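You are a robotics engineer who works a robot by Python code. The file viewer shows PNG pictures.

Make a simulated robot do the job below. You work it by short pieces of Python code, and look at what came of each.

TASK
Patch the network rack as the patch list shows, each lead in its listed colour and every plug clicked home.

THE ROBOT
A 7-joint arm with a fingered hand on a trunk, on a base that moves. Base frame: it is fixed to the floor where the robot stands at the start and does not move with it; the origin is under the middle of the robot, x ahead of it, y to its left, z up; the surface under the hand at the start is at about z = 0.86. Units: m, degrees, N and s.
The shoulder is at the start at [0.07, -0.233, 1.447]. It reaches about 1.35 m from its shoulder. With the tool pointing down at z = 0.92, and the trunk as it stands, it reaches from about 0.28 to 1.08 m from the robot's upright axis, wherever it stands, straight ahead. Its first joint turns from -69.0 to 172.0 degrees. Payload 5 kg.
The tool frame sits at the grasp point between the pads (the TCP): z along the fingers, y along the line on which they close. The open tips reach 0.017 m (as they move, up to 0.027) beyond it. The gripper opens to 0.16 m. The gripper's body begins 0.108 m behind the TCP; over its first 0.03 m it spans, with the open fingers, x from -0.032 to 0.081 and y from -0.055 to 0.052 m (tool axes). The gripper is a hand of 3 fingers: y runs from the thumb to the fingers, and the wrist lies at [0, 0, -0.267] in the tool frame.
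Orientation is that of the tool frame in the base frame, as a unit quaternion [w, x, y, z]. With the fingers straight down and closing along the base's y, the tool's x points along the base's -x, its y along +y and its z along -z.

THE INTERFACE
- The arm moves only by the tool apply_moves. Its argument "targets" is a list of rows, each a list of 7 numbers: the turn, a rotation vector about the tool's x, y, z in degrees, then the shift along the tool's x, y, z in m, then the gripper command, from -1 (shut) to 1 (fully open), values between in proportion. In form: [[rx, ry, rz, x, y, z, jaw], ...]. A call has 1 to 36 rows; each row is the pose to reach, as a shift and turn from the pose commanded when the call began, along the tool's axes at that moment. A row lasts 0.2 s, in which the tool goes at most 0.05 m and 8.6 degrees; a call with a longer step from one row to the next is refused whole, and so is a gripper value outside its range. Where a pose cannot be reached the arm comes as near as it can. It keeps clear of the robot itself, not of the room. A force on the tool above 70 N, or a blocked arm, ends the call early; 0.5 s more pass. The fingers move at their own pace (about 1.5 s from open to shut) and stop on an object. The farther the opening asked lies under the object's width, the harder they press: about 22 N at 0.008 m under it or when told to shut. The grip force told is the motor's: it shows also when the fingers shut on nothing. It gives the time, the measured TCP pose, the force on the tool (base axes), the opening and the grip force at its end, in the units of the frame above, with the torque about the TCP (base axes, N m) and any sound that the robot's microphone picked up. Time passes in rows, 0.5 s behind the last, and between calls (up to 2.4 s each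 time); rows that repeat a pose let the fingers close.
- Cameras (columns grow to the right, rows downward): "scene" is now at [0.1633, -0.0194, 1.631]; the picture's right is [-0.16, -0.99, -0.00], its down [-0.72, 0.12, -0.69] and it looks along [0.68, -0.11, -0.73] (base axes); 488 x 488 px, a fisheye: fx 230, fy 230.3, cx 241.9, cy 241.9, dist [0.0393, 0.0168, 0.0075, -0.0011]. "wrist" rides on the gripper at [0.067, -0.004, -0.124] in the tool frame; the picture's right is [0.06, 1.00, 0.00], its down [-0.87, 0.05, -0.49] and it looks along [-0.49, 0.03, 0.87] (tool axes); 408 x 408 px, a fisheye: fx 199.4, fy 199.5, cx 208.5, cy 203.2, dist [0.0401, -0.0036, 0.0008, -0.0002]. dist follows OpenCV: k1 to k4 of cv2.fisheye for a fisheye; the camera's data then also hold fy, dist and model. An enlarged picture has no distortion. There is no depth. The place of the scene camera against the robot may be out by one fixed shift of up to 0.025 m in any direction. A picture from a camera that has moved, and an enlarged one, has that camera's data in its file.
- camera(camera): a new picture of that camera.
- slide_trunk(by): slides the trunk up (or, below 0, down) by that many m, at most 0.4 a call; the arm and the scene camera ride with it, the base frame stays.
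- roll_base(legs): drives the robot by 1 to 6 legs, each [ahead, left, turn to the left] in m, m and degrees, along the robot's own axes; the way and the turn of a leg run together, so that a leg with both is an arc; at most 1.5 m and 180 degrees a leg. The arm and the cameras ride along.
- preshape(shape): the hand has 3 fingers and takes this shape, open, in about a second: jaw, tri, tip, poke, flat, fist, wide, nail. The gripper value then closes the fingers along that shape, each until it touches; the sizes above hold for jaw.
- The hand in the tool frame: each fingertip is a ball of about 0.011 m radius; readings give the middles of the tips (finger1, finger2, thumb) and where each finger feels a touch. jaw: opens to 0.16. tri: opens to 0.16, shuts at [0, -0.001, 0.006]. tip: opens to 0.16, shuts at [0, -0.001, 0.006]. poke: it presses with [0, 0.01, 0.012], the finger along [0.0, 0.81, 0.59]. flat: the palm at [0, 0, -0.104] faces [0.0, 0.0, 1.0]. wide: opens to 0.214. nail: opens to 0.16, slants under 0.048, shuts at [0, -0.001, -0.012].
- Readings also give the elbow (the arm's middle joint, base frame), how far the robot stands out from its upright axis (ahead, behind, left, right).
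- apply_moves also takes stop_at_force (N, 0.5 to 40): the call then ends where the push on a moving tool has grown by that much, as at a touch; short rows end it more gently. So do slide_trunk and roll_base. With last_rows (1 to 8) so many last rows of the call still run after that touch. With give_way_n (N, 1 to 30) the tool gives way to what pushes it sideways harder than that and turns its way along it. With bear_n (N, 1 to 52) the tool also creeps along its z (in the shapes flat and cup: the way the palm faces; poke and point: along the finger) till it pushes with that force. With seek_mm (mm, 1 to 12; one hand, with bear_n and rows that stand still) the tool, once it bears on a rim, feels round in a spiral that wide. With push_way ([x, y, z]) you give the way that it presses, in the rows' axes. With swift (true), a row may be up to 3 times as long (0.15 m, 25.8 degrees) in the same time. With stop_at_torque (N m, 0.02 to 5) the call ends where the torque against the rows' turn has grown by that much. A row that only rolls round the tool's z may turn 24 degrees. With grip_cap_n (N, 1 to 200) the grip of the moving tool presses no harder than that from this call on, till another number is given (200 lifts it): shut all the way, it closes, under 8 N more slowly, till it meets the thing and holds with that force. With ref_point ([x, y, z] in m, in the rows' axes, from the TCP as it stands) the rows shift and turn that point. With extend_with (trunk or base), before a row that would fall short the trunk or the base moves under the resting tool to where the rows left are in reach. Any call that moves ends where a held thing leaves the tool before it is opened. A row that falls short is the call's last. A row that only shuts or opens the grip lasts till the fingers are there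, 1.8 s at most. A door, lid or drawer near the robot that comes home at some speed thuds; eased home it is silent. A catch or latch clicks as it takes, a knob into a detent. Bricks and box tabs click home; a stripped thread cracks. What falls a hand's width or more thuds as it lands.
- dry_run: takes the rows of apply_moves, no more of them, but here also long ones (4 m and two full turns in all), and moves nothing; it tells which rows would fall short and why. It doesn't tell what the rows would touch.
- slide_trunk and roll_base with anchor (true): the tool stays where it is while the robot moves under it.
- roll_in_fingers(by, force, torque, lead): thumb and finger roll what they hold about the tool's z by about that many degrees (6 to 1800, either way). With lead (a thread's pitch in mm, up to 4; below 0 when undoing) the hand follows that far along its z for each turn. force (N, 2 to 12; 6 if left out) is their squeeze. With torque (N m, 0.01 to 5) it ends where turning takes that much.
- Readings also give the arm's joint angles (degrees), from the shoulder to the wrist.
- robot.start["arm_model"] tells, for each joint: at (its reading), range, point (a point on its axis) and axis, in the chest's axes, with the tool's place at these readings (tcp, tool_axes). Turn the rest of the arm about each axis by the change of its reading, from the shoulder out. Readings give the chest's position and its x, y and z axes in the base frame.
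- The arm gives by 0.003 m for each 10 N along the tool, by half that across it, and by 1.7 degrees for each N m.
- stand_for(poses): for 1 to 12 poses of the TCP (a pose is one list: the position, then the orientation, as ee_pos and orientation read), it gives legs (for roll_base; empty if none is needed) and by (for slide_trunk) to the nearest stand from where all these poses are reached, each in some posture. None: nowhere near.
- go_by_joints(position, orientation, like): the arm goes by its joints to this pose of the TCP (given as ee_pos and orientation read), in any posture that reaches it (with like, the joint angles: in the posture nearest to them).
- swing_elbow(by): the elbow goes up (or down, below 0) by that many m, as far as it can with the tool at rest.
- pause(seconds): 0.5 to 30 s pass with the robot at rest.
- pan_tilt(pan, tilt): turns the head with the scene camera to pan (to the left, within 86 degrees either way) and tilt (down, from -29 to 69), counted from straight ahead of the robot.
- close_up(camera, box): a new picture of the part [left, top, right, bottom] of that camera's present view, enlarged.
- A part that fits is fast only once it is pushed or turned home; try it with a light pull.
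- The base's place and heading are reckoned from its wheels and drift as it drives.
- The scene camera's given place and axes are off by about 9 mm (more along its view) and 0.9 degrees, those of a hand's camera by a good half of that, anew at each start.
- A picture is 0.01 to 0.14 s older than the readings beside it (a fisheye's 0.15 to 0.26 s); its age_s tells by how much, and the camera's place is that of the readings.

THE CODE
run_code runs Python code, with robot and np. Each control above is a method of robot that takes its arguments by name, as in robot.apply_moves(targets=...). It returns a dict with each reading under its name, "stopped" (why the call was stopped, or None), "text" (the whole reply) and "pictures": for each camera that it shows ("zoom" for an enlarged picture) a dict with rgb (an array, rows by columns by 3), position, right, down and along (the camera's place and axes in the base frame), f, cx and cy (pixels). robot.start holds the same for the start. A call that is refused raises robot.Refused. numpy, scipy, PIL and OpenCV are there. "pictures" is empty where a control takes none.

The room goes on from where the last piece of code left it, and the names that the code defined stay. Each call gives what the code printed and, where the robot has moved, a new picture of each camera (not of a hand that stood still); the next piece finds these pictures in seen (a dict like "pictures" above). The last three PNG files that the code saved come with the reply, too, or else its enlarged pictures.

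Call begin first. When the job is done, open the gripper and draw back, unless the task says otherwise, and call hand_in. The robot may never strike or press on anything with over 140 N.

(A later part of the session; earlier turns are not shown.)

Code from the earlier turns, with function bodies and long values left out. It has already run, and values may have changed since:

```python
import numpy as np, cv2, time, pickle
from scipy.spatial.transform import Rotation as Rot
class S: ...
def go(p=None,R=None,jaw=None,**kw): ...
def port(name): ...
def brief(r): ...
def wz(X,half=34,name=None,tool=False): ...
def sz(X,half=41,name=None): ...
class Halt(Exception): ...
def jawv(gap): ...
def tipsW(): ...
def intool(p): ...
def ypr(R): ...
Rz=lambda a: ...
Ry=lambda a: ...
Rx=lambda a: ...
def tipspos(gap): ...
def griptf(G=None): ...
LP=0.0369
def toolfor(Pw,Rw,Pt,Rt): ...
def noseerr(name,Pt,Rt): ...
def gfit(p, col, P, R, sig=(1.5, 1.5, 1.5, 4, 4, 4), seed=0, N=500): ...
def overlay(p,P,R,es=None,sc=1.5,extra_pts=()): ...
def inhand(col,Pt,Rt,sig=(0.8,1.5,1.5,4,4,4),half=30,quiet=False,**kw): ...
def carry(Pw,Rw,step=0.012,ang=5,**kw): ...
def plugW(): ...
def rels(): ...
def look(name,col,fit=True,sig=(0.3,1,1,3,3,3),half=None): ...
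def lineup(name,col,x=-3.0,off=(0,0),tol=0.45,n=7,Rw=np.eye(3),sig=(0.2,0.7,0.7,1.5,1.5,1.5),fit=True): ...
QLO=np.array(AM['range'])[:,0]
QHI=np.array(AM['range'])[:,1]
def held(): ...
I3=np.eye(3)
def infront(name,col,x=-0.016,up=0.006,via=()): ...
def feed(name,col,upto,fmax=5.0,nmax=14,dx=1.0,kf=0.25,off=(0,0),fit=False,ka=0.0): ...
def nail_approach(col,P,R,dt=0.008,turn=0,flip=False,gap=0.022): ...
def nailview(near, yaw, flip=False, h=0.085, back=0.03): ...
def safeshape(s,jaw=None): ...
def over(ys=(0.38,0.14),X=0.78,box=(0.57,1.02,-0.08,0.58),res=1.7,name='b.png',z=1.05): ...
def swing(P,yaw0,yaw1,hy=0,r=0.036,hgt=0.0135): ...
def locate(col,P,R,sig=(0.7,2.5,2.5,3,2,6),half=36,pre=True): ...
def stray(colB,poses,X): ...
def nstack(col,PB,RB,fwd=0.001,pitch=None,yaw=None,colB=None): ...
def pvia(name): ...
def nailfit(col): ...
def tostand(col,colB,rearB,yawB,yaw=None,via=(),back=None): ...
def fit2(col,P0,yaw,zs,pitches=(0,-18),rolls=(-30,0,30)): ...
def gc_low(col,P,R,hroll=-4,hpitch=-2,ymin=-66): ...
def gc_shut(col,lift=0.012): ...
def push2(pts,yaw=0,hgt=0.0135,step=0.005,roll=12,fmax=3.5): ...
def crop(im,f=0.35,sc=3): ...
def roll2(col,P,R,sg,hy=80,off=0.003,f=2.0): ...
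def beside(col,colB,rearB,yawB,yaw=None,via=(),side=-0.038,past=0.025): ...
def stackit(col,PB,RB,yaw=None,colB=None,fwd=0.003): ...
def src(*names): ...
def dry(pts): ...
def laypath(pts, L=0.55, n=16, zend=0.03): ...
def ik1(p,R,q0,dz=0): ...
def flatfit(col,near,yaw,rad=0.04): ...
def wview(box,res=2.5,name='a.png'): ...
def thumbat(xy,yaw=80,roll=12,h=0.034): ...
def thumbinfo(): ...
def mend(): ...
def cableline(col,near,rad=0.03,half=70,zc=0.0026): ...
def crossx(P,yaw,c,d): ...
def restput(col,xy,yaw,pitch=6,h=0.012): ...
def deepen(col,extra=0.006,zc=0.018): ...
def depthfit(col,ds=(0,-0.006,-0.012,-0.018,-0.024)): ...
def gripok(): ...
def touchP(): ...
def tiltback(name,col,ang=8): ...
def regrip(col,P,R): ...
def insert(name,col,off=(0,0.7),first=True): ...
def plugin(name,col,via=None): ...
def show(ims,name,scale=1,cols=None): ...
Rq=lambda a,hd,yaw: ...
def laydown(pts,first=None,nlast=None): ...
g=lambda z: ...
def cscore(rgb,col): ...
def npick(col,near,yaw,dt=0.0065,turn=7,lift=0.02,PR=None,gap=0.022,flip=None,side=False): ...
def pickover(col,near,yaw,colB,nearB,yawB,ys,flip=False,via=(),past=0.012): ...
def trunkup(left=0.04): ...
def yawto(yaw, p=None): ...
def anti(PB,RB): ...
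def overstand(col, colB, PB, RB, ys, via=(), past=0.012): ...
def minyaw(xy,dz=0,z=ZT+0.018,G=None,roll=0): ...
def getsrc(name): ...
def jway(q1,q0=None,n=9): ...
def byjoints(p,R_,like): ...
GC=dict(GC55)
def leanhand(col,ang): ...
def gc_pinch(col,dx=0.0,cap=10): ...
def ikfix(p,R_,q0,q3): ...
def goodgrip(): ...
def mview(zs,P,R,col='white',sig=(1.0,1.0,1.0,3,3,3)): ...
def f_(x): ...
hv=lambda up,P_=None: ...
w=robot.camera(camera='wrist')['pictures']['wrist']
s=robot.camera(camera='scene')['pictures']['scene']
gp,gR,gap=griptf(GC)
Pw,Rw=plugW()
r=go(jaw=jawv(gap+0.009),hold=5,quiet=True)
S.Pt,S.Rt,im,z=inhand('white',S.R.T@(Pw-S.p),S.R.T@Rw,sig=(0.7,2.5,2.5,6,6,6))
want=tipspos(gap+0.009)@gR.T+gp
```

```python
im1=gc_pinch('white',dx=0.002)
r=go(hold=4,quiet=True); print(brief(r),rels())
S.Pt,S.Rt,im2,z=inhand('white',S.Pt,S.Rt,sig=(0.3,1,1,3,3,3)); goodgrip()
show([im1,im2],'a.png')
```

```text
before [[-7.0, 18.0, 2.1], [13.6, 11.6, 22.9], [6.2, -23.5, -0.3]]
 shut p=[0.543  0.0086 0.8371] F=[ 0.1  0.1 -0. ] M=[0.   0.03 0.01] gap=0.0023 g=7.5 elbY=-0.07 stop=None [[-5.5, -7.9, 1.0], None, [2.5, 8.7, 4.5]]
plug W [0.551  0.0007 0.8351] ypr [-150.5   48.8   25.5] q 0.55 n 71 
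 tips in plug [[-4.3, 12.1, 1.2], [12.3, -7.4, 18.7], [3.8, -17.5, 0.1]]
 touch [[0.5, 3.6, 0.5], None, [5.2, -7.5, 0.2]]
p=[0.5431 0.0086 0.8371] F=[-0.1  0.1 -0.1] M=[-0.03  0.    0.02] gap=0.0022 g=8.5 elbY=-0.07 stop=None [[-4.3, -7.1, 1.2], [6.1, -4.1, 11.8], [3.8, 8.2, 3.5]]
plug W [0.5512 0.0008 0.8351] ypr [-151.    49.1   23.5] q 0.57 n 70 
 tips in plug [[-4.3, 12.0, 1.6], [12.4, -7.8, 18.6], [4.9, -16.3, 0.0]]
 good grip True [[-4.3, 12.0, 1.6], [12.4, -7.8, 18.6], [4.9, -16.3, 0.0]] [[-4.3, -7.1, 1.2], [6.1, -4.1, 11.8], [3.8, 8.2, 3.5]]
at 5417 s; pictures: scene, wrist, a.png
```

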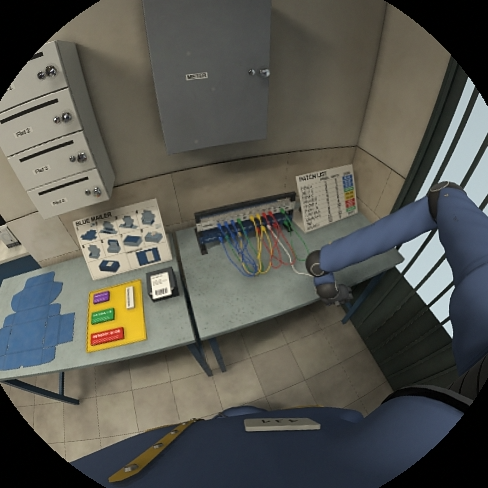

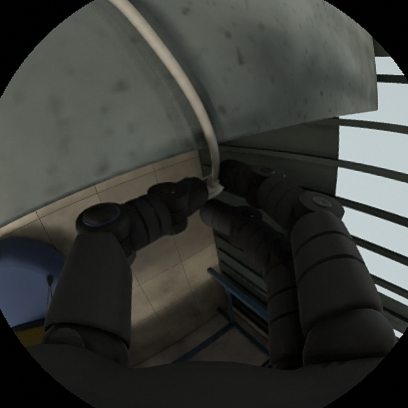

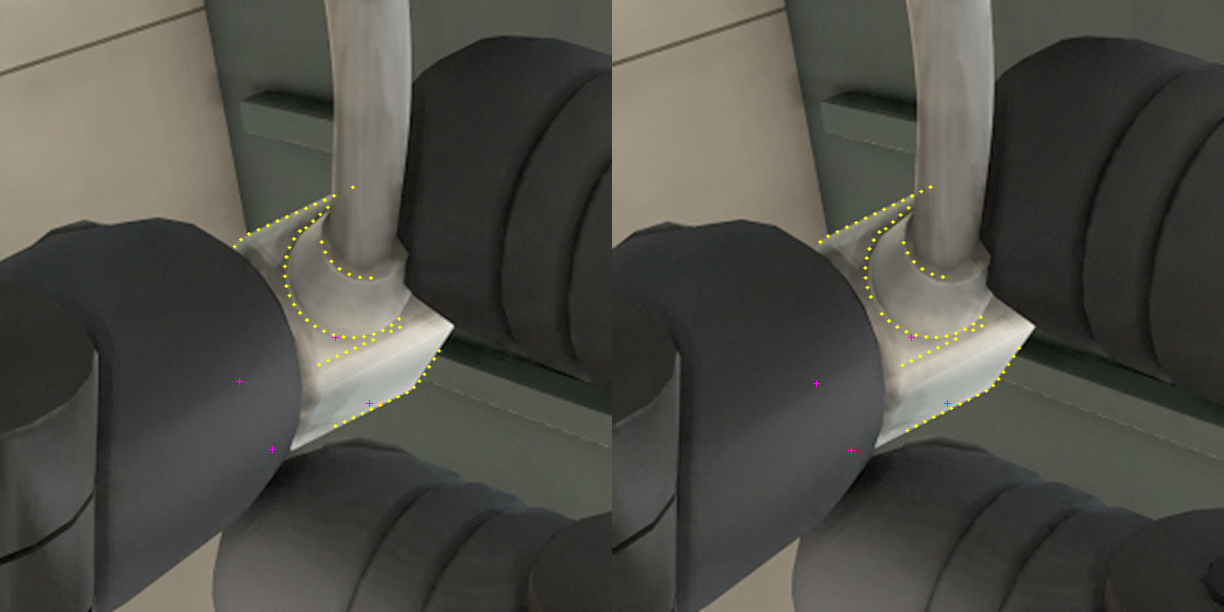

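```python
Pw,Rw=plugW()
def Rypr(y,p,r): return Rz(y)@Ry(p)@Rx(r)
print(ypr(Rypr(-151,49.1,23.5)))
plan=[(Pw+[0,0,0.06],Rw),(np.array([0.59,0.0,0.94]),Rypr(195,35,15)),(np.array([0.64,0.0,1.0]),Rypr(160,20,5)),(np.array([0.69,0.0,1.06]),Rypr(110,10,0)),(np.array([0.75,0.01,1.10]),Rypr(60,0,0)),(np.array([0.81,0.02,1.11]),Rypr(20,0,0)),(np.array([0.865,0.03,1.11]),I3),(np.array([0.89,0.05,1.03]),I3),(port('P12')-[LP+0.016,0,0],I3)]
import inspect
q=np.array(S.r['joints']) if 'joints' in S.r else None
print([k for k in S.r.keys()])
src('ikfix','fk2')
```

```text
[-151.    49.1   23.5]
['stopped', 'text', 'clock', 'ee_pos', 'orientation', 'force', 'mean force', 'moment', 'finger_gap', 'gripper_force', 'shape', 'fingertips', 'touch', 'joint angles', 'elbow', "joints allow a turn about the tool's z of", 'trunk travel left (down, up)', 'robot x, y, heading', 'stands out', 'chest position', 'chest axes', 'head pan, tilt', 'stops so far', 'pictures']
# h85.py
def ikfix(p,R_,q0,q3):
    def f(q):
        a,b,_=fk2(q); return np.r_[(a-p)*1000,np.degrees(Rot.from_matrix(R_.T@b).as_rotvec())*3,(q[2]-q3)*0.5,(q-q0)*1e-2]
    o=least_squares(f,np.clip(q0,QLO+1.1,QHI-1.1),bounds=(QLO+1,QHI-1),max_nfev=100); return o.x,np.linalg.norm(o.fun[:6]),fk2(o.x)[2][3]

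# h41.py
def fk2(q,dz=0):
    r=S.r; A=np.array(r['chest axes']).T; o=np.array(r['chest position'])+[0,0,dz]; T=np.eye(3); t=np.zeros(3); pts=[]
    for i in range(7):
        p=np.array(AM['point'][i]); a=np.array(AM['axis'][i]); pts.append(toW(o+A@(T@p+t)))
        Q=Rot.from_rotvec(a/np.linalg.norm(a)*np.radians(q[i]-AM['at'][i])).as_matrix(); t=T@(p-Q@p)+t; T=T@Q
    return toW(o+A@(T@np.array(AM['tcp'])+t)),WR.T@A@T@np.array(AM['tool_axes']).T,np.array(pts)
at 5417 s; pictures: none, as the robot has not moved
```

```python
q=np.array(S.r['joint angles']); print(np.round(q),QLO,QHI)
from scipy.spatial.transform import Slerp
prev=(Pw,Rw)
for P_,R_ in plan:
    sl=Slerp([0,1],Rot.from_matrix([prev[1],R_]))
    for t in (0.33,0.66,1):
        p,R=toolfor(prev[0]+(P_-prev[0])*t,sl(t).as_matrix(),S.Pt,S.Rt); q,e,el=ik1(p,R,q)
    print(np.round(P_,3),ypr(R_),'tool z',np.round(R[:,2],2),np.round(q),'err %.1f'%e,np.round(el,2),'lead %.2f'%np.linalg.norm(P_-[0.975,0.171,0.9285]))
    prev=(P_,R_)
```

```text
[  78.   46. -131.  108.  -78.  -47. -102.] [ -66.  -23. -147.    2.  -84. -115. -172.] [170. 147. 147. 144.  84. 115. 172.]
[0.551 0.001 0.895] [-151.    49.1   23.5] tool z [ 0.06 -0.6  -0.8 ] [  83.   48. -131.  113.  -83.  -44. -100.] err 0.0 [ 0.42 -0.09  1.46] lead 0.46
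[0.59 0.   0.94] [-165.   35.   15.] tool z [-0.23 -0.58 -0.78] [  93.   38. -138.  103.  -83.  -16. -106.] err 0.0 [ 0.5  -0.03  1.53] lead 0.42
[0.64 0.   1.  ] [160.  20.   5.] tool z [-0.65 -0.21 -0.73] [  98.   29. -146.   78.  -83.   29. -116.] err 4.6 [0.55 0.03 1.57] lead 0.38
[0.69 0.   1.06] [110.  10.   0.] tool z [-0.57  0.48 -0.66] [  98.   36. -146.   60.  -83.   64. -101.] err 20.8 [ 0.51 -0.02  1.57] lead 0.36
[0.75 0.01 1.1 ] [60.  0.  0.] tool z [ 0.06  0.84 -0.54] [  83.   58. -105.   64.  -69.   63.  -51.] err 0.0 [ 0.34 -0.14  1.48] lead 0.33
[0.81 0.02 1.11] [20.  0.  0.] tool z [ 0.58  0.61 -0.54] [ 62.  74. -79.  91. -28.  28.   5.] err 0.0 [ 0.18 -0.18  1.45] lead 0.29
[0.865 0.03  1.11 ] [0. 0. 0.] tool z [ 0.76  0.37 -0.54] [ 59.  73. -77.  98. -19.   5.  20.] err 0.0 [ 0.19 -0.18  1.43] lead 0.25
[0.89 0.05 1.03] [0. 0. 0.] tool z [ 0.76  0.37 -0.54] [ 55.  67. -79.  92. -14.   5.  17.] err 0.0 [ 0.23 -0.16  1.39] lead 0.18
[0.947 0.077 1.014] [0. 0. 0.] tool z [ 0.76  0.37 -0.54] [ 56.  61. -79.  86. -15.   4.  17.] err 0.0 [ 0.28 -0.14  1.37] lead 0.13
at 5417 s; pictures: none, as the robot has not moved
```

```python
plan=[(Pw+[0,0,0.06],Rw),(np.array([0.585,0.0,0.94]),Rypr(195,42,5)),(np.array([0.62,0.0,0.98]),Rypr(160,35,-12)),(np.array([0.66,0.0,1.02]),Rypr(110,30,-15)),(np.array([0.72,0.01,1.07]),Rypr(60,15,-8)),(np.array([0.80,0.02,1.10]),Rypr(20,0,0)),(np.array([0.865,0.03,1.11]),I3),(np.array([0.89,0.05,1.03]),I3),(port('P12')-[LP+0.016,0,0],I3)]
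q=np.array(S.r['joint angles']); prev=(Pw,Rw)
for P_,R_ in plan:
    sl=Slerp([0,1],Rot.from_matrix([prev[1],R_]))
    for t in (0.33,0.66,1):
        p,R=toolfor(prev[0]+(P_-prev[0])*t,sl(t).as_matrix(),S.Pt,S.Rt); q,e,el=ik1(p,R,q)
    print(np.round(P_,3),ypr(R_),'tool z',np.round(R[:,2],2),np.round(q),'err %.1f'%e,np.round(el,2),'lead %.2f'%np.linalg.norm(P_-[0.975,0.171,0.9285]))
    prev=(P_,R_)
print(np.round(tipsW(),3))
```

```text
[0.551 0.001 0.895] [-151.    49.1   23.5] tool z [ 0.06 -0.6  -0.8 ] [  83.   48. -131.  113.  -83.  -44. -100.] err 0.0 [ 0.42 -0.09  1.46] lead 0.46
[0.585 0.    0.94 ] [-165.   42.    5.] tool z [-0.11 -0.46 -0.88] [  89.   51. -125.  109.  -82.  -25. -119.] err 0.0 [ 0.4  -0.11  1.5 ] lead 0.43
[0.62 0.   0.98] [160.  35. -12.] tool z [-0.34 -0.14 -0.93] [  92.   51. -120.   94.  -83.    3. -118.] err 0.0 [ 0.4  -0.11  1.53] lead 0.40
[0.66 0.   1.02] [110.  30. -15.] tool z [-0.32  0.25 -0.91] [  91.   54. -114.   81.  -82.   23.  -88.] err 0.0 [ 0.38 -0.12  1.52] lead 0.37
[0.72 0.01 1.07] [60. 15. -8.] tool z [ 0.04  0.65 -0.76] [ 81.  64. -96.  77. -70.  39. -45.] err 0.0 [ 0.3  -0.16  1.48] lead 0.33
[0.8  0.02 1.1 ] [20.  0.  0.] tool z [ 0.58  0.61 -0.54] [ 61.  75. -79.  92. -27.  28.   5.] err 0.0 [ 0.18 -0.18  1.45] lead 0.29
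[0.865 0.03  1.11 ] [0. 0. 0.] tool z [ 0.76  0.37 -0.54] [ 59.  73. -77.  98. -19.   5.  20.] err 0.0 [ 0.19 -0.18  1.43] lead 0.25
[0.89 0.05 1.03] [0. 0. 0.] tool z [ 0.76  0.37 -0.54] [ 55.  67. -79.  92. -14.   5.  17.] err 0.0 [ 0.23 -0.16  1.39] lead 0.18
[0.947 0.077 1.014] [0. 0. 0.] tool z [ 0.76  0.37 -0.54] [ 57.  61. -79.  86. -15.   4.  17.] err 0.0 [ 0.28 -0.14  1.37] lead 0.13
[[ 0.555 -0.009  0.842]
 [ 0.528  0.005  0.835]
 [ 0.545  0.015  0.827]]
at 5417 s; pictures: none, as the robot has not moved
```

```python
for P_,R_ in plan[:3]:
    r=carry(P_,R_,step=0.010,ang=4,hold=1); print(brief(r),rels(),np.round(r['joint angles']))
    if not held(): raise Halt('lost')
S.Pt,S.Rt,im,z=inhand('white',S.Pt,S.Rt,sig=(0.3,1,1,3,3,3)); goodgrip()
show([im],'a.png')
```

```text
p=[0.5432 0.0095 0.8953] F=[ 0.6  0.8 -0.5] M=[-0.01  0.02 -0.01] gap=0.0022 g=7.6 elbY=-0.08 stop=None [[-4.3, -6.5, 1.2], [5.9, -2.9, 11.6], [2.7, 7.2, 4.0]] [  85.   48. -133.  115.  -82.  -44.  -99.]
p=[0.5771 0.0083 0.947 ] F=[-0.2  1.2 -0.4] M=[ 0.04  0.01 -0.01] gap=0.0019 g=9.0 elbY=-0.09 stop=None [[-5.1, -6.9, 0.8], [5.7, -4.1, 11.9], [3.5, 7.6, 3.7]] [  96.   50. -132.  112.  -81.  -22. -116.]
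p=[0.6188 0.0077 0.9865] F=[-0.1 -1.  -0.4] M=[0.02 0.01 0.05] gap=0.0019 g=9.0 elbY=-0.10 stop=None [[-4.9, -6.4, 1.8], [6.2, -4.1, 11.1], [3.5, 7.7, 3.0]] [  99.   51. -128.   98.  -80.    6. -116.]
plug W [ 0.6219 -0.0003  0.9795] ypr [154.4  36.1 -16.1] q 0.39 n 65 
 tips in plug [[-6.6, 11.1, 0.9], [12.1, -6.9, 18.6], [5.9, -15.8, -0.3]]
grip doubtful [[-6.6, 11.1, 0.9], [12.1, -6.9, 18.6], [5.9, -15.8, -0.3]] 0.3910497839594827
 good grip False [[-6.6, 11.1, 0.9], [12.1, -6.9, 18.6], [5.9, -15.8, -0.3]] [[-4.9, -6.4, 1.8], [6.2, -4.1, 11.1], [3.5, 7.7, 3.0]]
at 5423 s; pictures: scene, wrist, a.png
```

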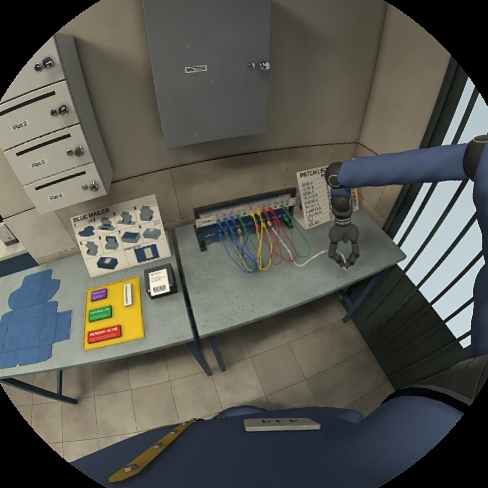

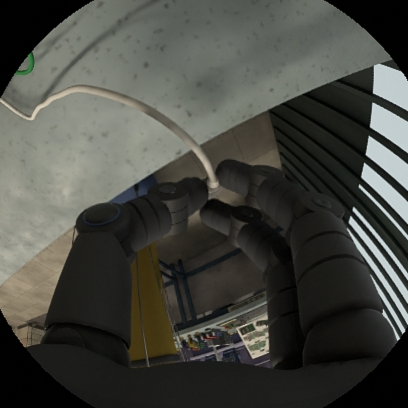

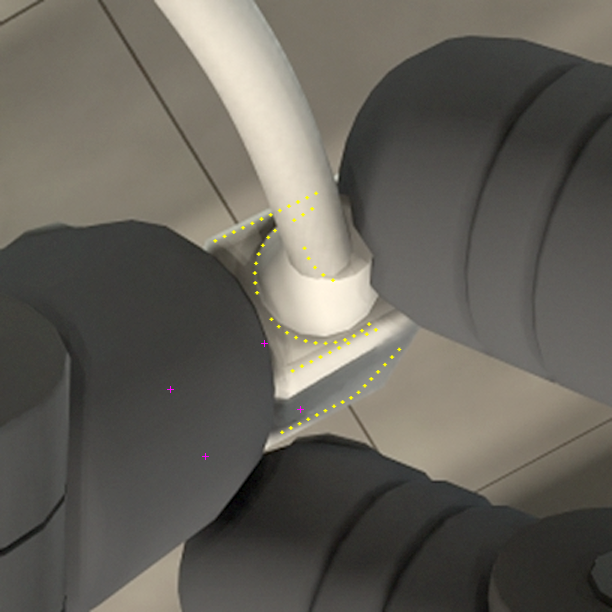

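```python
for P_,R_ in plan[3:5]:
    r=carry(P_,R_,step=0.010,ang=4,hold=1); print(brief(r),rels(),np.round(r['joint angles']))
    if not held(): raise Halt('lost')
S.Pt,S.Rt,im,z=inhand('white',S.Pt,S.Rt,sig=(0.3,1,1,4,4,4)); goodgrip()
show([im],'a.png')
```

```text
p=[0.6634 0.0057 1.0272] F=[-1.3  0.6 -0.7] M=[-0.02  0.02  0.02] gap=0.0018 g=9.4 elbY=-0.09 stop=None [[-4.8, -5.8, 2.0], [6.4, -4.2, 11.6], [4.0, 8.3, 3.0]] [ 101.   50. -129.   83.  -79.   31.  -89.]
p=[0.7268 0.0091 1.0795] F=[ 0.5 -0.1  0.1] M=[0.   0.   0.03] gap=0.0003 g=7.0 elbY=-0.15 stop=None [[-5.0, -5.7, 1.8], [5.9, -5.3, 10.3], [3.7, 8.2, 2.9]] [  92.   62. -112.   78.  -67.   47.  -46.]
plug W [0.7185 0.01   1.0715] ypr [64.4 14.  -7.1] q 0.45 n 70 
 tips in plug [[-4.4, 11.6, 1.2], [12.4, -8.4, 18.4], [5.1, -16.7, -0.3]]
 good grip True [[-4.4, 11.6, 1.2], [12.4, -8.4, 18.4], [5.1, -16.7, -0.3]] [[-5.0, -5.7, 1.8], [5.9, -5.3, 10.3], [3.7, 8.2, 2.9]]
at 5433 s; pictures: scene, wrist, a.png
```

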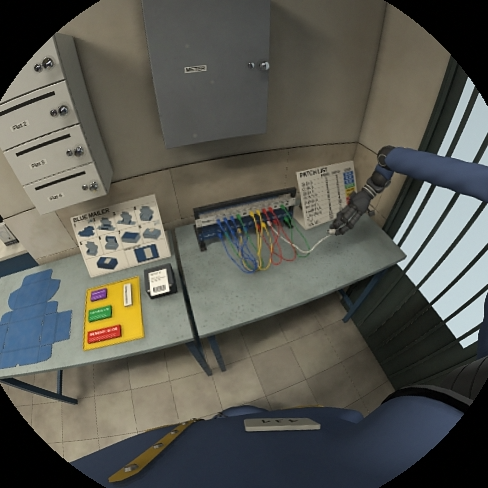

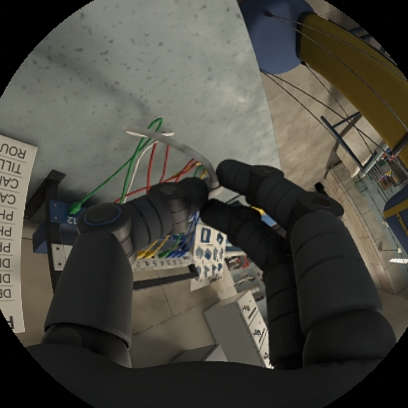

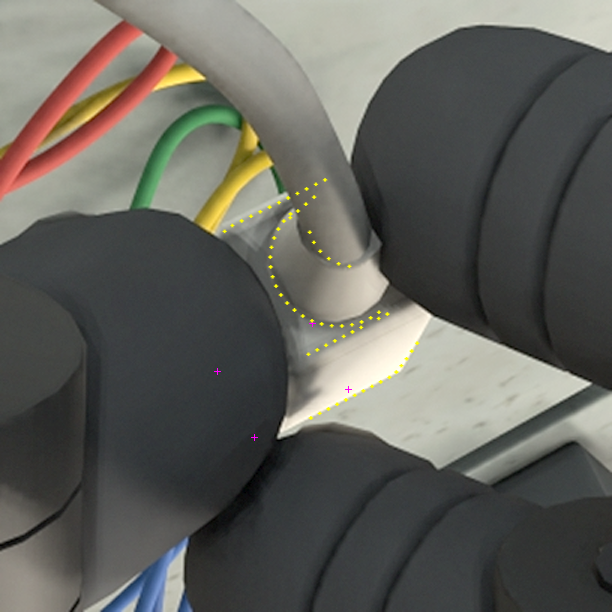

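```python
for P_,R_ in plan[5:7]:
    r=carry(P_,R_,step=0.012,ang=4,hold=1); print(brief(r),rels(),np.round(r['joint angles']))
    if not held(): raise Halt('lost')
S.Pt,S.Rt,im,z=inhand('white',S.Pt,S.Rt,sig=(0.3,1,1,3,3,3)); goodgrip()
show([im,sz([0.88,0.07,1.0],60)],'a.png')
```

```text
p=[0.8047 0.012  1.105 ] F=[-0.7 -0.6 -0.9] M=[-0.01  0.03  0.05] gap=0.0000 g=7.2 elbY=-0.18 stop=None [[-3.7, -6.1, 0.8], [6.8, -4.8, 6.6], [2.8, 9.4, 2.4]] [ 69.  76. -88.  94. -24.  29.   8.]
p=[0.8655 0.0223 1.1194] F=[-0.5  0.2  0.4] M=[0.02 0.03 0.02] gap=0.0000 g=7.0 elbY=-0.18 stop=None [[-3.6, -5.5, 1.1], None, [2.8, 7.5, 2.8]] [ 66.  75. -85. 100. -17.   6.  23.]
plug W [0.8646 0.031  1.1114] ypr [ 2.5 -0.4 -1.6] q 0.63 n 51 
 tips in plug [[-3.4, 11.2, 1.4], [12.5, -10.1, 17.7], [4.8, -15.5, -0.3]]
 good grip False [[-3.4, 11.2, 1.4], [12.5, -10.1, 17.7], [4.8, -15.5, -0.3]] [[-3.6, -5.5, 1.1], None, [2.8, 7.5, 2.8]]
at 5440 s; pictures: scene, wrist, a.png
```

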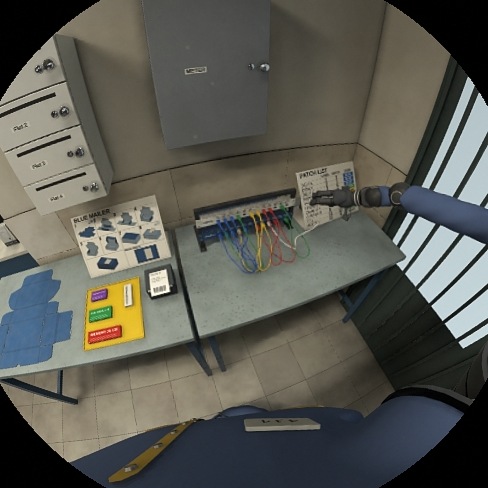

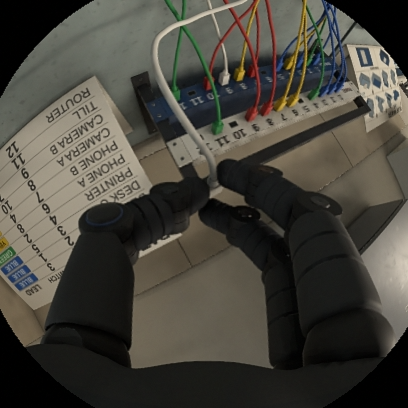

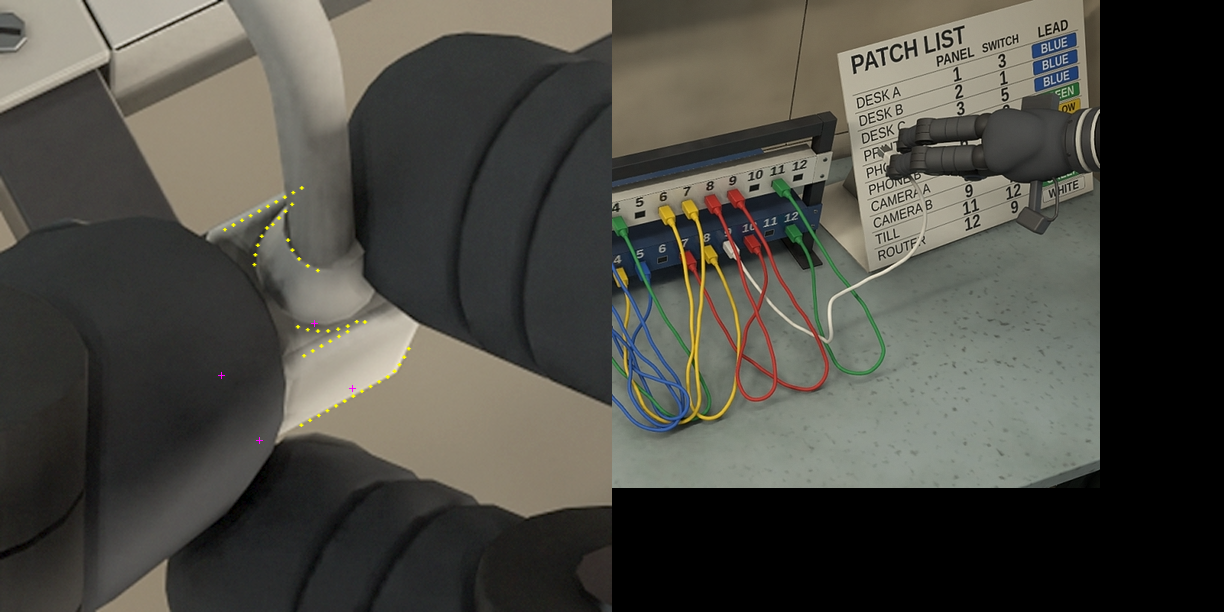

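```python
infront('P12','white',via=[(0.88,0.045,1.08,0),(0.90,0.055,1.035,0)])
goodgrip(); print(touchP())
show([S.im,sz([0.95,0.07,1.0],41)],'a.png')
```

```text
front [-15.1   1.    0.6] [ 0.1 -0.2  0.3] p=[0.9484 0.0692 1.022 ] F=[ 0.1  0.2 -0.2] M=[0.03 0.01 0.01] gap=0.0000 g=6.8 elbY=-0.14 stop=None [[-4.1, -5.6, 1.8], None, [2.8, 8.4, 3.6]] q 0.63
 good grip False [[-3.4, 11.1, 1.4], [12.3, -10.3, 17.7], [4.6, -15.5, -0.3]] [[-4.1, -5.6, 1.8], None, [2.8, 8.4, 3.6]]
[[0.7, 5.4, 0.0], None, [5.5, -6.0, 0.5]]
at 5445 s; pictures: scene, wrist, a.png
```

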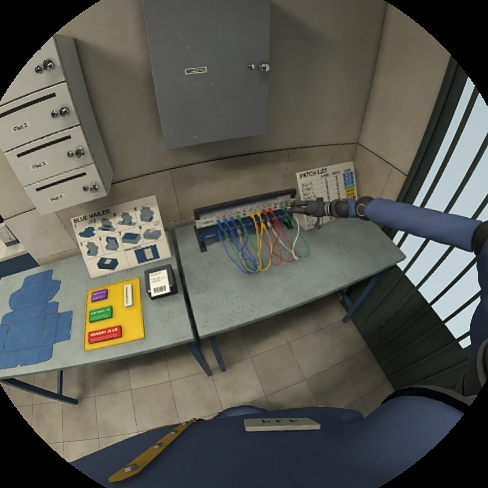

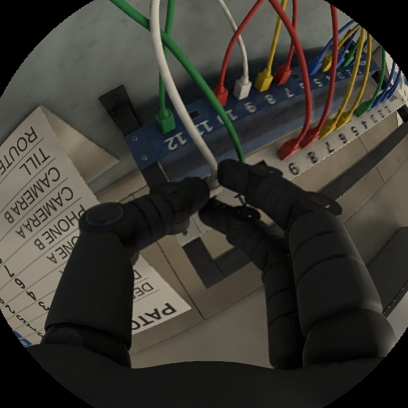

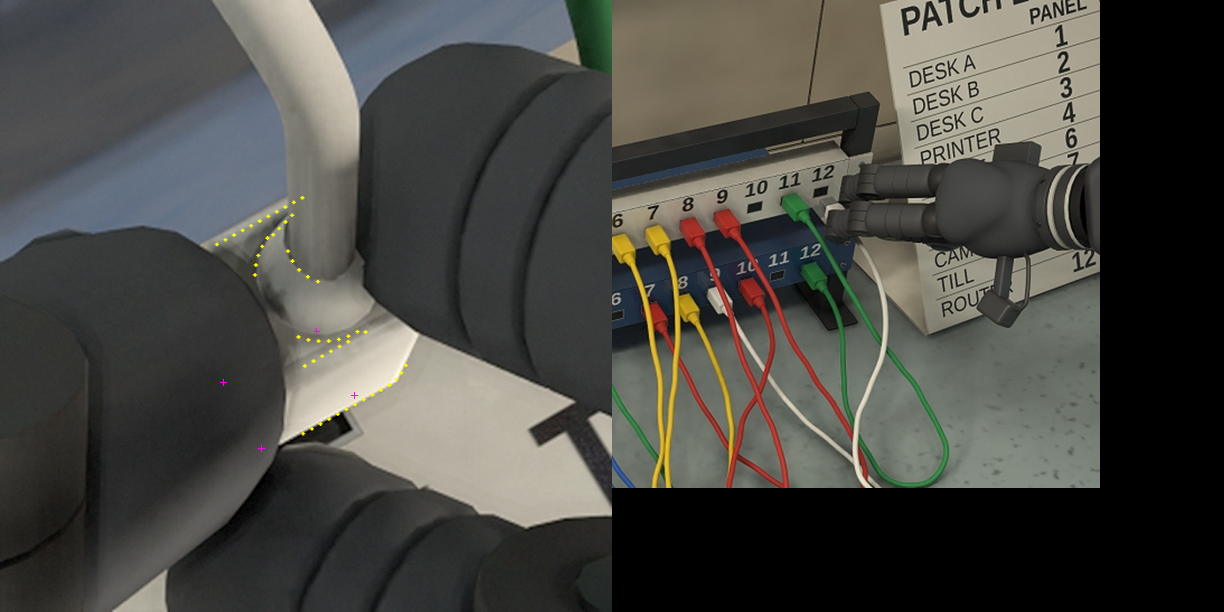

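```python
name,col='P12','white'
lineup(name,col,x=-4,off=(0,0.7),tol=2.0,n=2); print(gripok())
lineup(name,col,x=-3.0,off=(0,0.7),tol=0.7,n=4); ims=[S.im]
print(np.round((S.tips-S.Pt)@S.Rt*1000,1).tolist(),rels())
ims.append(sz(port(name)-[0.012,0,0],20))
show(ims,'a.png')
```

```text
line [-15.    0.9   0.6] [ 0.2 -0.2  0.7] F [ 0.1  0.2 -0.2] reg 14 q 0.61
  line [-4.4 -0.9  1.7] [-0.1 -0.   0.3] F [ 0.1 -0.4 -0. ] reg 26 q 0.63
True
  line [-4.4 -1.   1.8] [-0.2 -0.   0.4] F [ 0.1 -0.4 -0. ] reg 27 q 0.63
  line [-4.4  0.4  1.1] [ 0.1 -0.7 -0.3] F [ 0.1 -0.6 -0. ] reg 26 q 0.70
  line [-3.3  0.6  0.1] [ 0.  -0.1 -0.2] F [-1.   0.2  0.2] reg 26 q 0.58
[[-4.2, 11.3, 1.5], [12.4, -10.1, 17.6], [4.6, -15.5, -0.3]] [[-4.3, -5.7, 1.8], None, [2.8, 8.0, 2.4]]
at 5447 s; pictures: scene, wrist, a.png
```

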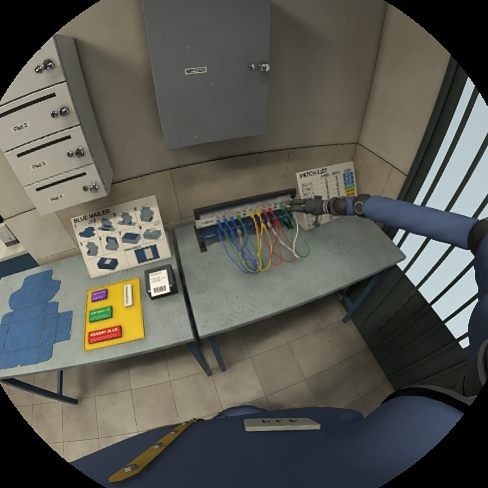

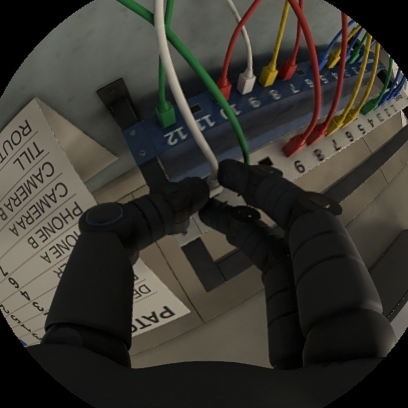

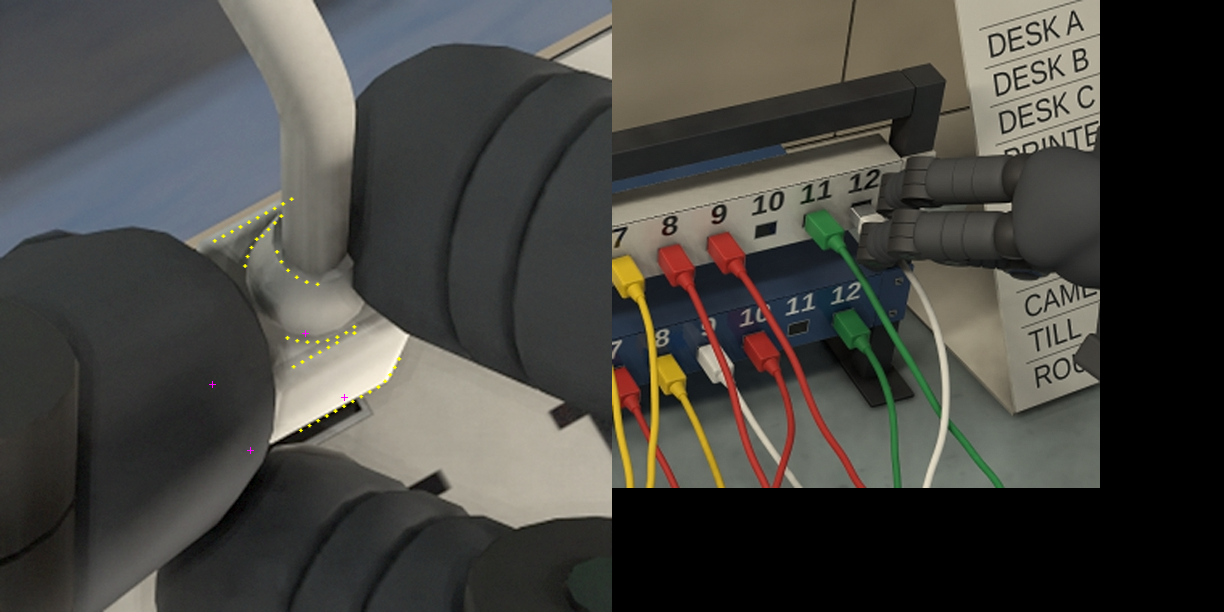

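```python
res=feed(name,col,upto=5.0,fmax=5.5,off=(0,0.7),fit=True,ka=0.15); e=noseerr(name,S.Pt,S.Rt)
print(res,e,np.round((S.tips-S.Pt)@S.Rt*1000,1).tolist(),rels(),S.fit['q'])
show([S.im,sz(port(name)-[0.012,0,0],20)],'a.png')
```

```text
feed mm/N -3.0/2.8 -3.2/4.2 -3.0/6.1 -> force nose [-3.   0.8 -0. ] [0.9 0.8 0.9] F [-6.1 -0.6 -0.4] []
force [-2.9972  0.791  -0.0458] [[-3.4, 11.8, 0.5], [13.4, -10.7, 16.9], [4.5, -15.8, 0.0]] [[-6.5, -5.2, 2.4], None, [2.3, 7.4, 2.7]] 0.6032635933789081
at 5454 s; pictures: scene, wrist, a.png
```

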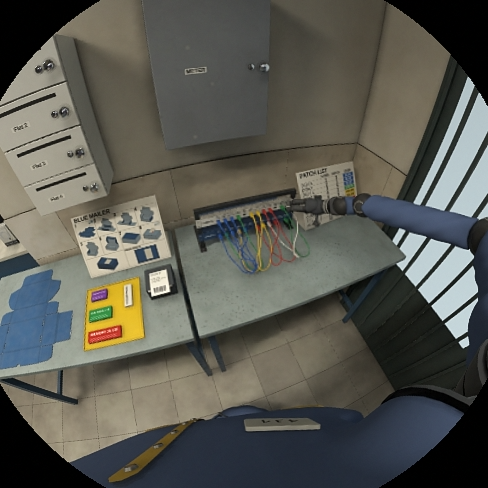

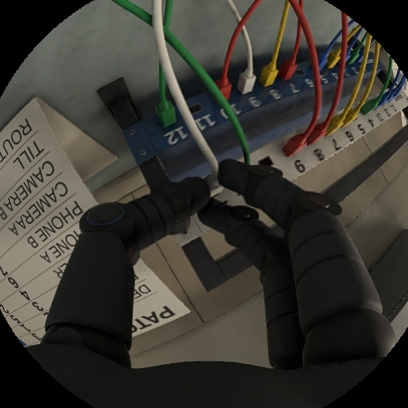

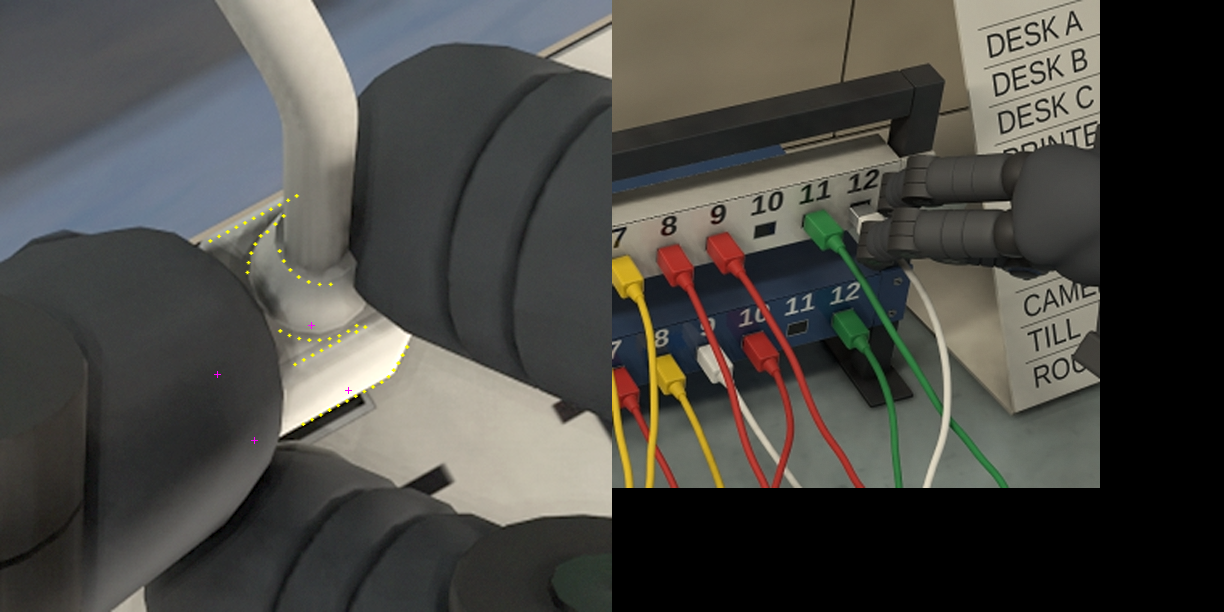

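```python
go(S.cp+[-0.012,0,0],hold=2,step=0.003,quiet=True); print(brief(S.r),rels())
e=look(name,col); print(e,ypr(plugW()[1]),np.round((S.tips-S.Pt)@S.Rt*1000,1).tolist())
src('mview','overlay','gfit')
zs_=sz(plugW()[0]+[0.02,0,0],12)
show([S.im,zs_],'a.png',scale=1.5)
```

```text
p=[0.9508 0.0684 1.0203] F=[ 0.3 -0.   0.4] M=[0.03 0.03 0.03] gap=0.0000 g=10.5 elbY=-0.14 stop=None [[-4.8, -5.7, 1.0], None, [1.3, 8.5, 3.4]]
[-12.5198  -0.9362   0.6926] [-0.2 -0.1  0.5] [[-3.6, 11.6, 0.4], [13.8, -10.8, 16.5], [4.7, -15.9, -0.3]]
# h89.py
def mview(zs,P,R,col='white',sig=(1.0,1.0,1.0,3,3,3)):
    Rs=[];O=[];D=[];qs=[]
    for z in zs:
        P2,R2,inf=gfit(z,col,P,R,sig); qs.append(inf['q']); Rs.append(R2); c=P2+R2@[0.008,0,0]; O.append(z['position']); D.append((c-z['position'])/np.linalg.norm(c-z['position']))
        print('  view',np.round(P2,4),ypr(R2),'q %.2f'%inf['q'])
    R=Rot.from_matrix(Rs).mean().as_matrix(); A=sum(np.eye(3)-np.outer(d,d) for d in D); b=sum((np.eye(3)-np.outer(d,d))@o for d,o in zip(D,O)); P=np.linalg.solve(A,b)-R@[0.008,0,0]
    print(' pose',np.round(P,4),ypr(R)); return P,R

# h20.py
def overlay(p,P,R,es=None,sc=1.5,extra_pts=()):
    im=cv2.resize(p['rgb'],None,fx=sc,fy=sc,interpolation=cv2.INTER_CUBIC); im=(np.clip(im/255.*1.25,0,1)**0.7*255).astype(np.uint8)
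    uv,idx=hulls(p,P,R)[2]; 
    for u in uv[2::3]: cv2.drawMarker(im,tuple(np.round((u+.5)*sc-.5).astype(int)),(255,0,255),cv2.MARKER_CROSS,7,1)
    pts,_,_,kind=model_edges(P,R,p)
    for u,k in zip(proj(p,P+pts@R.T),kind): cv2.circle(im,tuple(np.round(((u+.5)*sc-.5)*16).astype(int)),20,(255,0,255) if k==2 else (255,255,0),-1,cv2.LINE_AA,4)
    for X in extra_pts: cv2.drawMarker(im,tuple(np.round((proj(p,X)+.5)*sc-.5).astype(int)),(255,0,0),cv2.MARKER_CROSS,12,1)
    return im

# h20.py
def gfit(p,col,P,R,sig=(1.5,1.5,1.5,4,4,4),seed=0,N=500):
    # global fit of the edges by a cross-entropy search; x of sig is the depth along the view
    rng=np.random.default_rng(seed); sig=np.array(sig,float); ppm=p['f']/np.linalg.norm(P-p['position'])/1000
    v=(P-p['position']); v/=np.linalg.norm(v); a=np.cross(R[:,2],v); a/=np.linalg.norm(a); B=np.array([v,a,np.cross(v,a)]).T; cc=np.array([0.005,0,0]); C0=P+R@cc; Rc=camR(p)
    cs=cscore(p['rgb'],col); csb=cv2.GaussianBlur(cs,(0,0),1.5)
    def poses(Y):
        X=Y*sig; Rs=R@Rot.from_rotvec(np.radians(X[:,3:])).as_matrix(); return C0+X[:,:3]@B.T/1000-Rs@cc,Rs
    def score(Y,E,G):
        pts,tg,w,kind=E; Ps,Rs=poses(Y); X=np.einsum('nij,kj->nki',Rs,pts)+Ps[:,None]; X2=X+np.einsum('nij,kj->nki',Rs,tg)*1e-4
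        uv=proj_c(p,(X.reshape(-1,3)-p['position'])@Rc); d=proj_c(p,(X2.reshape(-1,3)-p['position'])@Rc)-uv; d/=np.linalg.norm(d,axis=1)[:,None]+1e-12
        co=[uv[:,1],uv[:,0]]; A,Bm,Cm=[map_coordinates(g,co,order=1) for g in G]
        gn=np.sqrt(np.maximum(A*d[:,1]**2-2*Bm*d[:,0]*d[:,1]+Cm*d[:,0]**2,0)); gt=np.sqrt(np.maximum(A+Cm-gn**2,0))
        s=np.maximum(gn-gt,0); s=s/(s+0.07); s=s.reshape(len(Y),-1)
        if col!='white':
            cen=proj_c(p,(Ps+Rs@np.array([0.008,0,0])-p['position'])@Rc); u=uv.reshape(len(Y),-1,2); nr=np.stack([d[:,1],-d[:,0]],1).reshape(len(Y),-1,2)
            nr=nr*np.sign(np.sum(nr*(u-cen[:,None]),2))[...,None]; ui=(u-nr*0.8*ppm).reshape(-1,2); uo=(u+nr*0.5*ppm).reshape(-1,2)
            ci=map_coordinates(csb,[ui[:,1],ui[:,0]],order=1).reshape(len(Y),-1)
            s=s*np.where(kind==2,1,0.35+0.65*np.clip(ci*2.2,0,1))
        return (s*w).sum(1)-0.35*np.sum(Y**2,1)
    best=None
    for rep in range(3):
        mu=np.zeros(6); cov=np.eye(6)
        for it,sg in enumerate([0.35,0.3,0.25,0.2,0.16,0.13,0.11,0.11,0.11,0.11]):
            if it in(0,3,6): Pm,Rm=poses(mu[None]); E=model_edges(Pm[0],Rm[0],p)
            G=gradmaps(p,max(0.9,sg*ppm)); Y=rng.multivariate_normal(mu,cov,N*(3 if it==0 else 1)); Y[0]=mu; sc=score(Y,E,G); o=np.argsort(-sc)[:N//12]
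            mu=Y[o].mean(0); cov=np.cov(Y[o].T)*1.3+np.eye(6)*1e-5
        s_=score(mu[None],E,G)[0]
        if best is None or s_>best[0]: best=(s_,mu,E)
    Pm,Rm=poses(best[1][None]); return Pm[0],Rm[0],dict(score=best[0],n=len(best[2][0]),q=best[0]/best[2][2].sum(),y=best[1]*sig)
at 5455 s; pictures: scene, wrist, a.png
```

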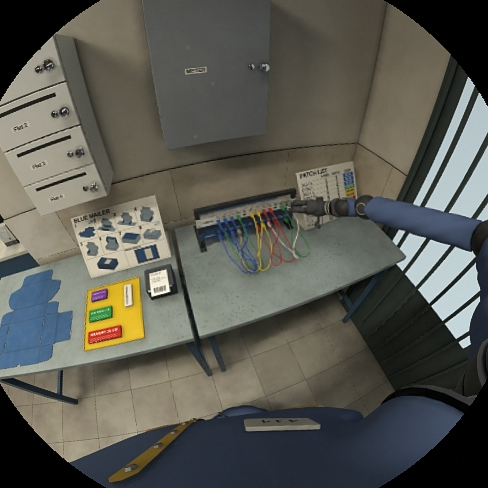

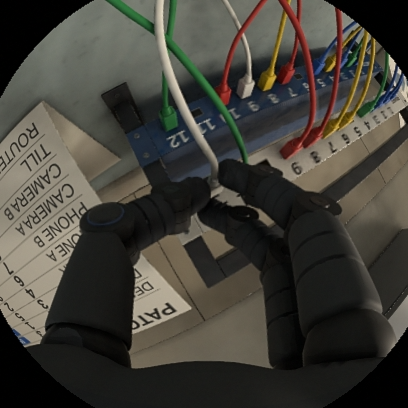

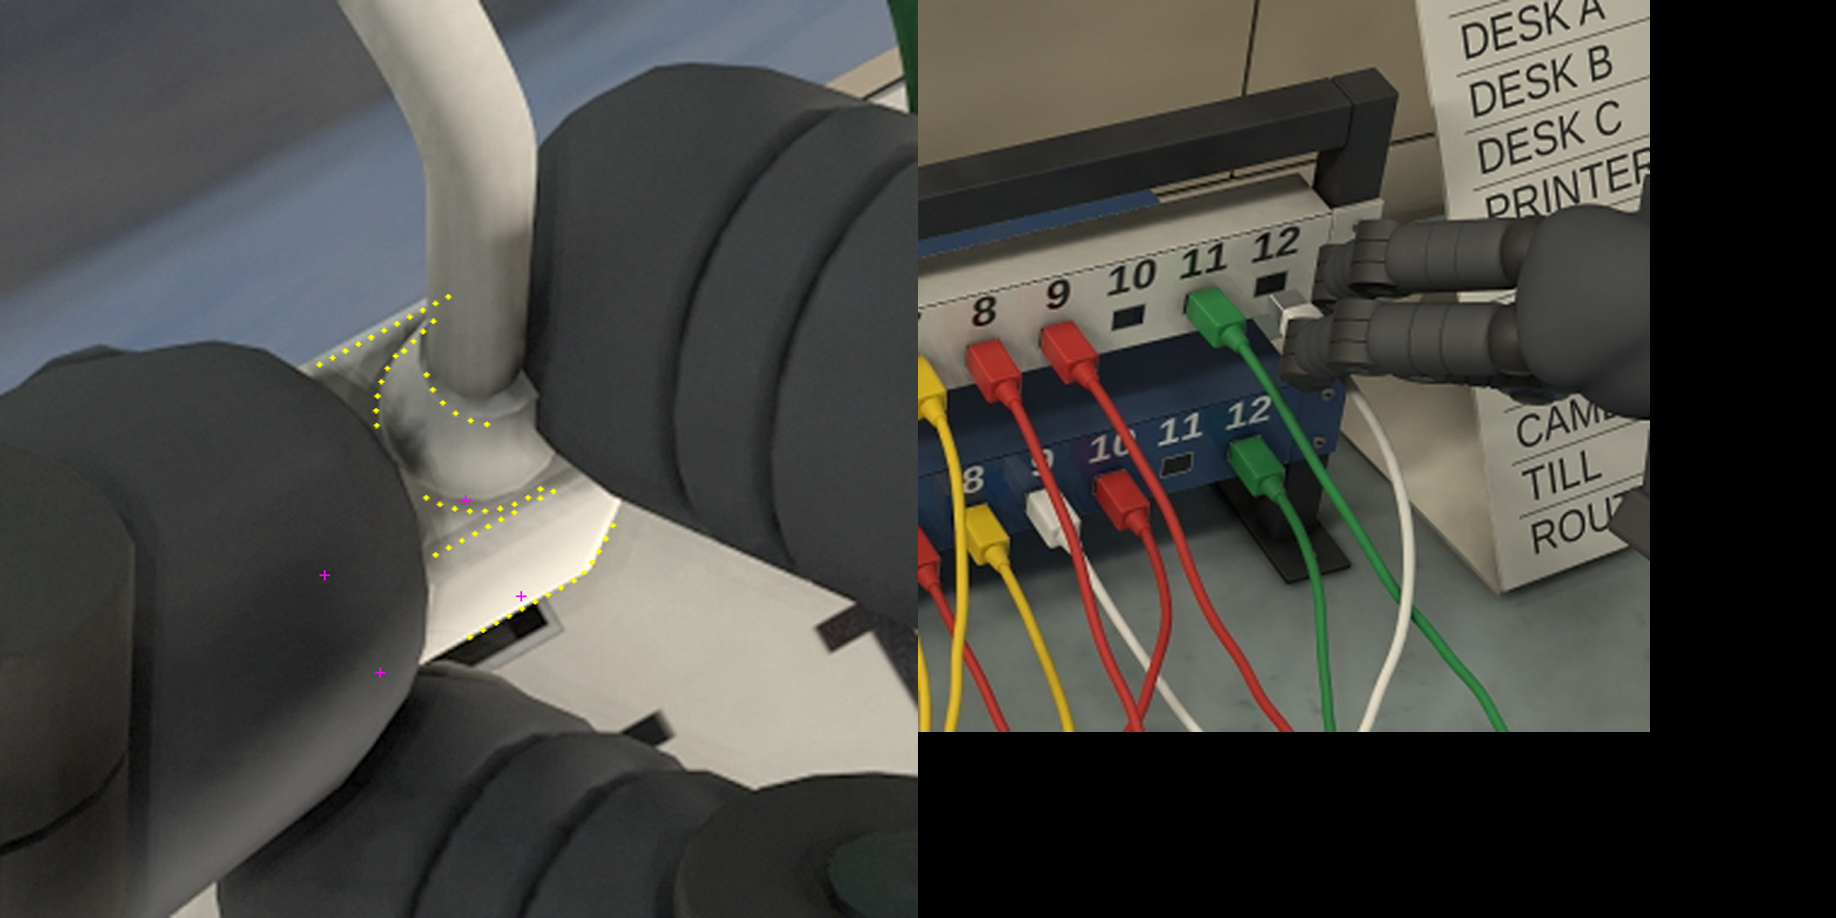

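```python
z=wz(S.Pt+S.Rt@[0.010,0,0],30,tool=True); q=intool(z)
v=S.Pt-q['position']; v/=np.linalg.norm(v); print('ray in plug',S.Rt.T@v)
out=[]
for dd in (0,1.5,3,4.5):
    P2,R2,inf=gfit(q,'white',S.Pt+v*dd/1000,S.Rt,(0.2,1,1,4,4,4))
    out.append((P2,R2,inf)); print(dd,'q %.2f score %.1f n %d'%(inf['q'],inf['score'],inf['n']),np.round(noseerr(name,P2,R2),1),ypr(S.R@R2),np.round((S.tips-P2)@R2*1000,1).tolist())
show([overlay(q,*o[:2]) for o in out],'a.png',cols=2,scale=1.3)
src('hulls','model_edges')
```

```text
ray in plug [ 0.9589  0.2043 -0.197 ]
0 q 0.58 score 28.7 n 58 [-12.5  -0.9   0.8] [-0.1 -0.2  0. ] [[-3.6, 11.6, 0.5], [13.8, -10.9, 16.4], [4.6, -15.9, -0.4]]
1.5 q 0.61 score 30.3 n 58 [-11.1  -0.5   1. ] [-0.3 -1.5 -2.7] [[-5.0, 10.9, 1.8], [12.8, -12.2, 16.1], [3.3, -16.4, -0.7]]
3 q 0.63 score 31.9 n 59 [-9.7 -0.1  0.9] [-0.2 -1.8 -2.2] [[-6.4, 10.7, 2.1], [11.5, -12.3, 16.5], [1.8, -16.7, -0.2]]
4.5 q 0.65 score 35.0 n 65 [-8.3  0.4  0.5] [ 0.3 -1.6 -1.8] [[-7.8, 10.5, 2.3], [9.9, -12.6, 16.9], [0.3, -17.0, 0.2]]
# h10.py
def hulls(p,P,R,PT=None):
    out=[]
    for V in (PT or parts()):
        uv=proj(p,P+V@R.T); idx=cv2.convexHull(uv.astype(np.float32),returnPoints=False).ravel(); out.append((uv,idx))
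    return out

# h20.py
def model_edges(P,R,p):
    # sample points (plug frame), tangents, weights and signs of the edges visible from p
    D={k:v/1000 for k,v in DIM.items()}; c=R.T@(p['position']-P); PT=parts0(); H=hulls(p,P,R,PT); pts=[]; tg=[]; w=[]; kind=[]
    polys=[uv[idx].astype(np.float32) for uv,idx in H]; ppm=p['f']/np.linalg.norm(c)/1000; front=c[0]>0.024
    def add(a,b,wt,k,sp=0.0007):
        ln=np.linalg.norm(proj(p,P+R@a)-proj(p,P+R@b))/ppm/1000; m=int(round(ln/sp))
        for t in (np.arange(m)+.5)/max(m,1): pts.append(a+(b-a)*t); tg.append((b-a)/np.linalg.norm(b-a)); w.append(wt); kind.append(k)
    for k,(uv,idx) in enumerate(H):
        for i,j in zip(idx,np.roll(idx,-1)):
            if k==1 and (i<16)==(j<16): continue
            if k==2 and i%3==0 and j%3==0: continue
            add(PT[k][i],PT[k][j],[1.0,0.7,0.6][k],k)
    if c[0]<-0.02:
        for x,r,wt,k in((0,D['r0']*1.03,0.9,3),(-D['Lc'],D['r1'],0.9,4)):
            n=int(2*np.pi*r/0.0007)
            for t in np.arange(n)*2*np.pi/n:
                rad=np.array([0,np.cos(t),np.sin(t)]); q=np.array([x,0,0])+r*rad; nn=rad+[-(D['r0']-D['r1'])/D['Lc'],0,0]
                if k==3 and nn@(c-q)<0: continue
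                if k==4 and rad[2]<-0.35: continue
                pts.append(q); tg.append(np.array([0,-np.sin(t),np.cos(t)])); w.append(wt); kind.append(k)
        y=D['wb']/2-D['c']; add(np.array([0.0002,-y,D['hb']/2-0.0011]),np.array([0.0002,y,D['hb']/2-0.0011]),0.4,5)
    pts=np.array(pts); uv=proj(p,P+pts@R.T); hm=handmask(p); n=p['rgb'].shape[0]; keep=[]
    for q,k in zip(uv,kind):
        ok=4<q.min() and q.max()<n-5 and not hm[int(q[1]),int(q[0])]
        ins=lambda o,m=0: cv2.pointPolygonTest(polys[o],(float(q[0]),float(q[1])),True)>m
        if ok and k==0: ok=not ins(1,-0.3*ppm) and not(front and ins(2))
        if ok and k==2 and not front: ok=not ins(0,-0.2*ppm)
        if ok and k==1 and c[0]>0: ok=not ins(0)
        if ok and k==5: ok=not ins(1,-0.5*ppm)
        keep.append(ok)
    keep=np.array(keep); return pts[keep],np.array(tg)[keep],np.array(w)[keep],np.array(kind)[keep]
at 5455 s; pictures: a.png
```

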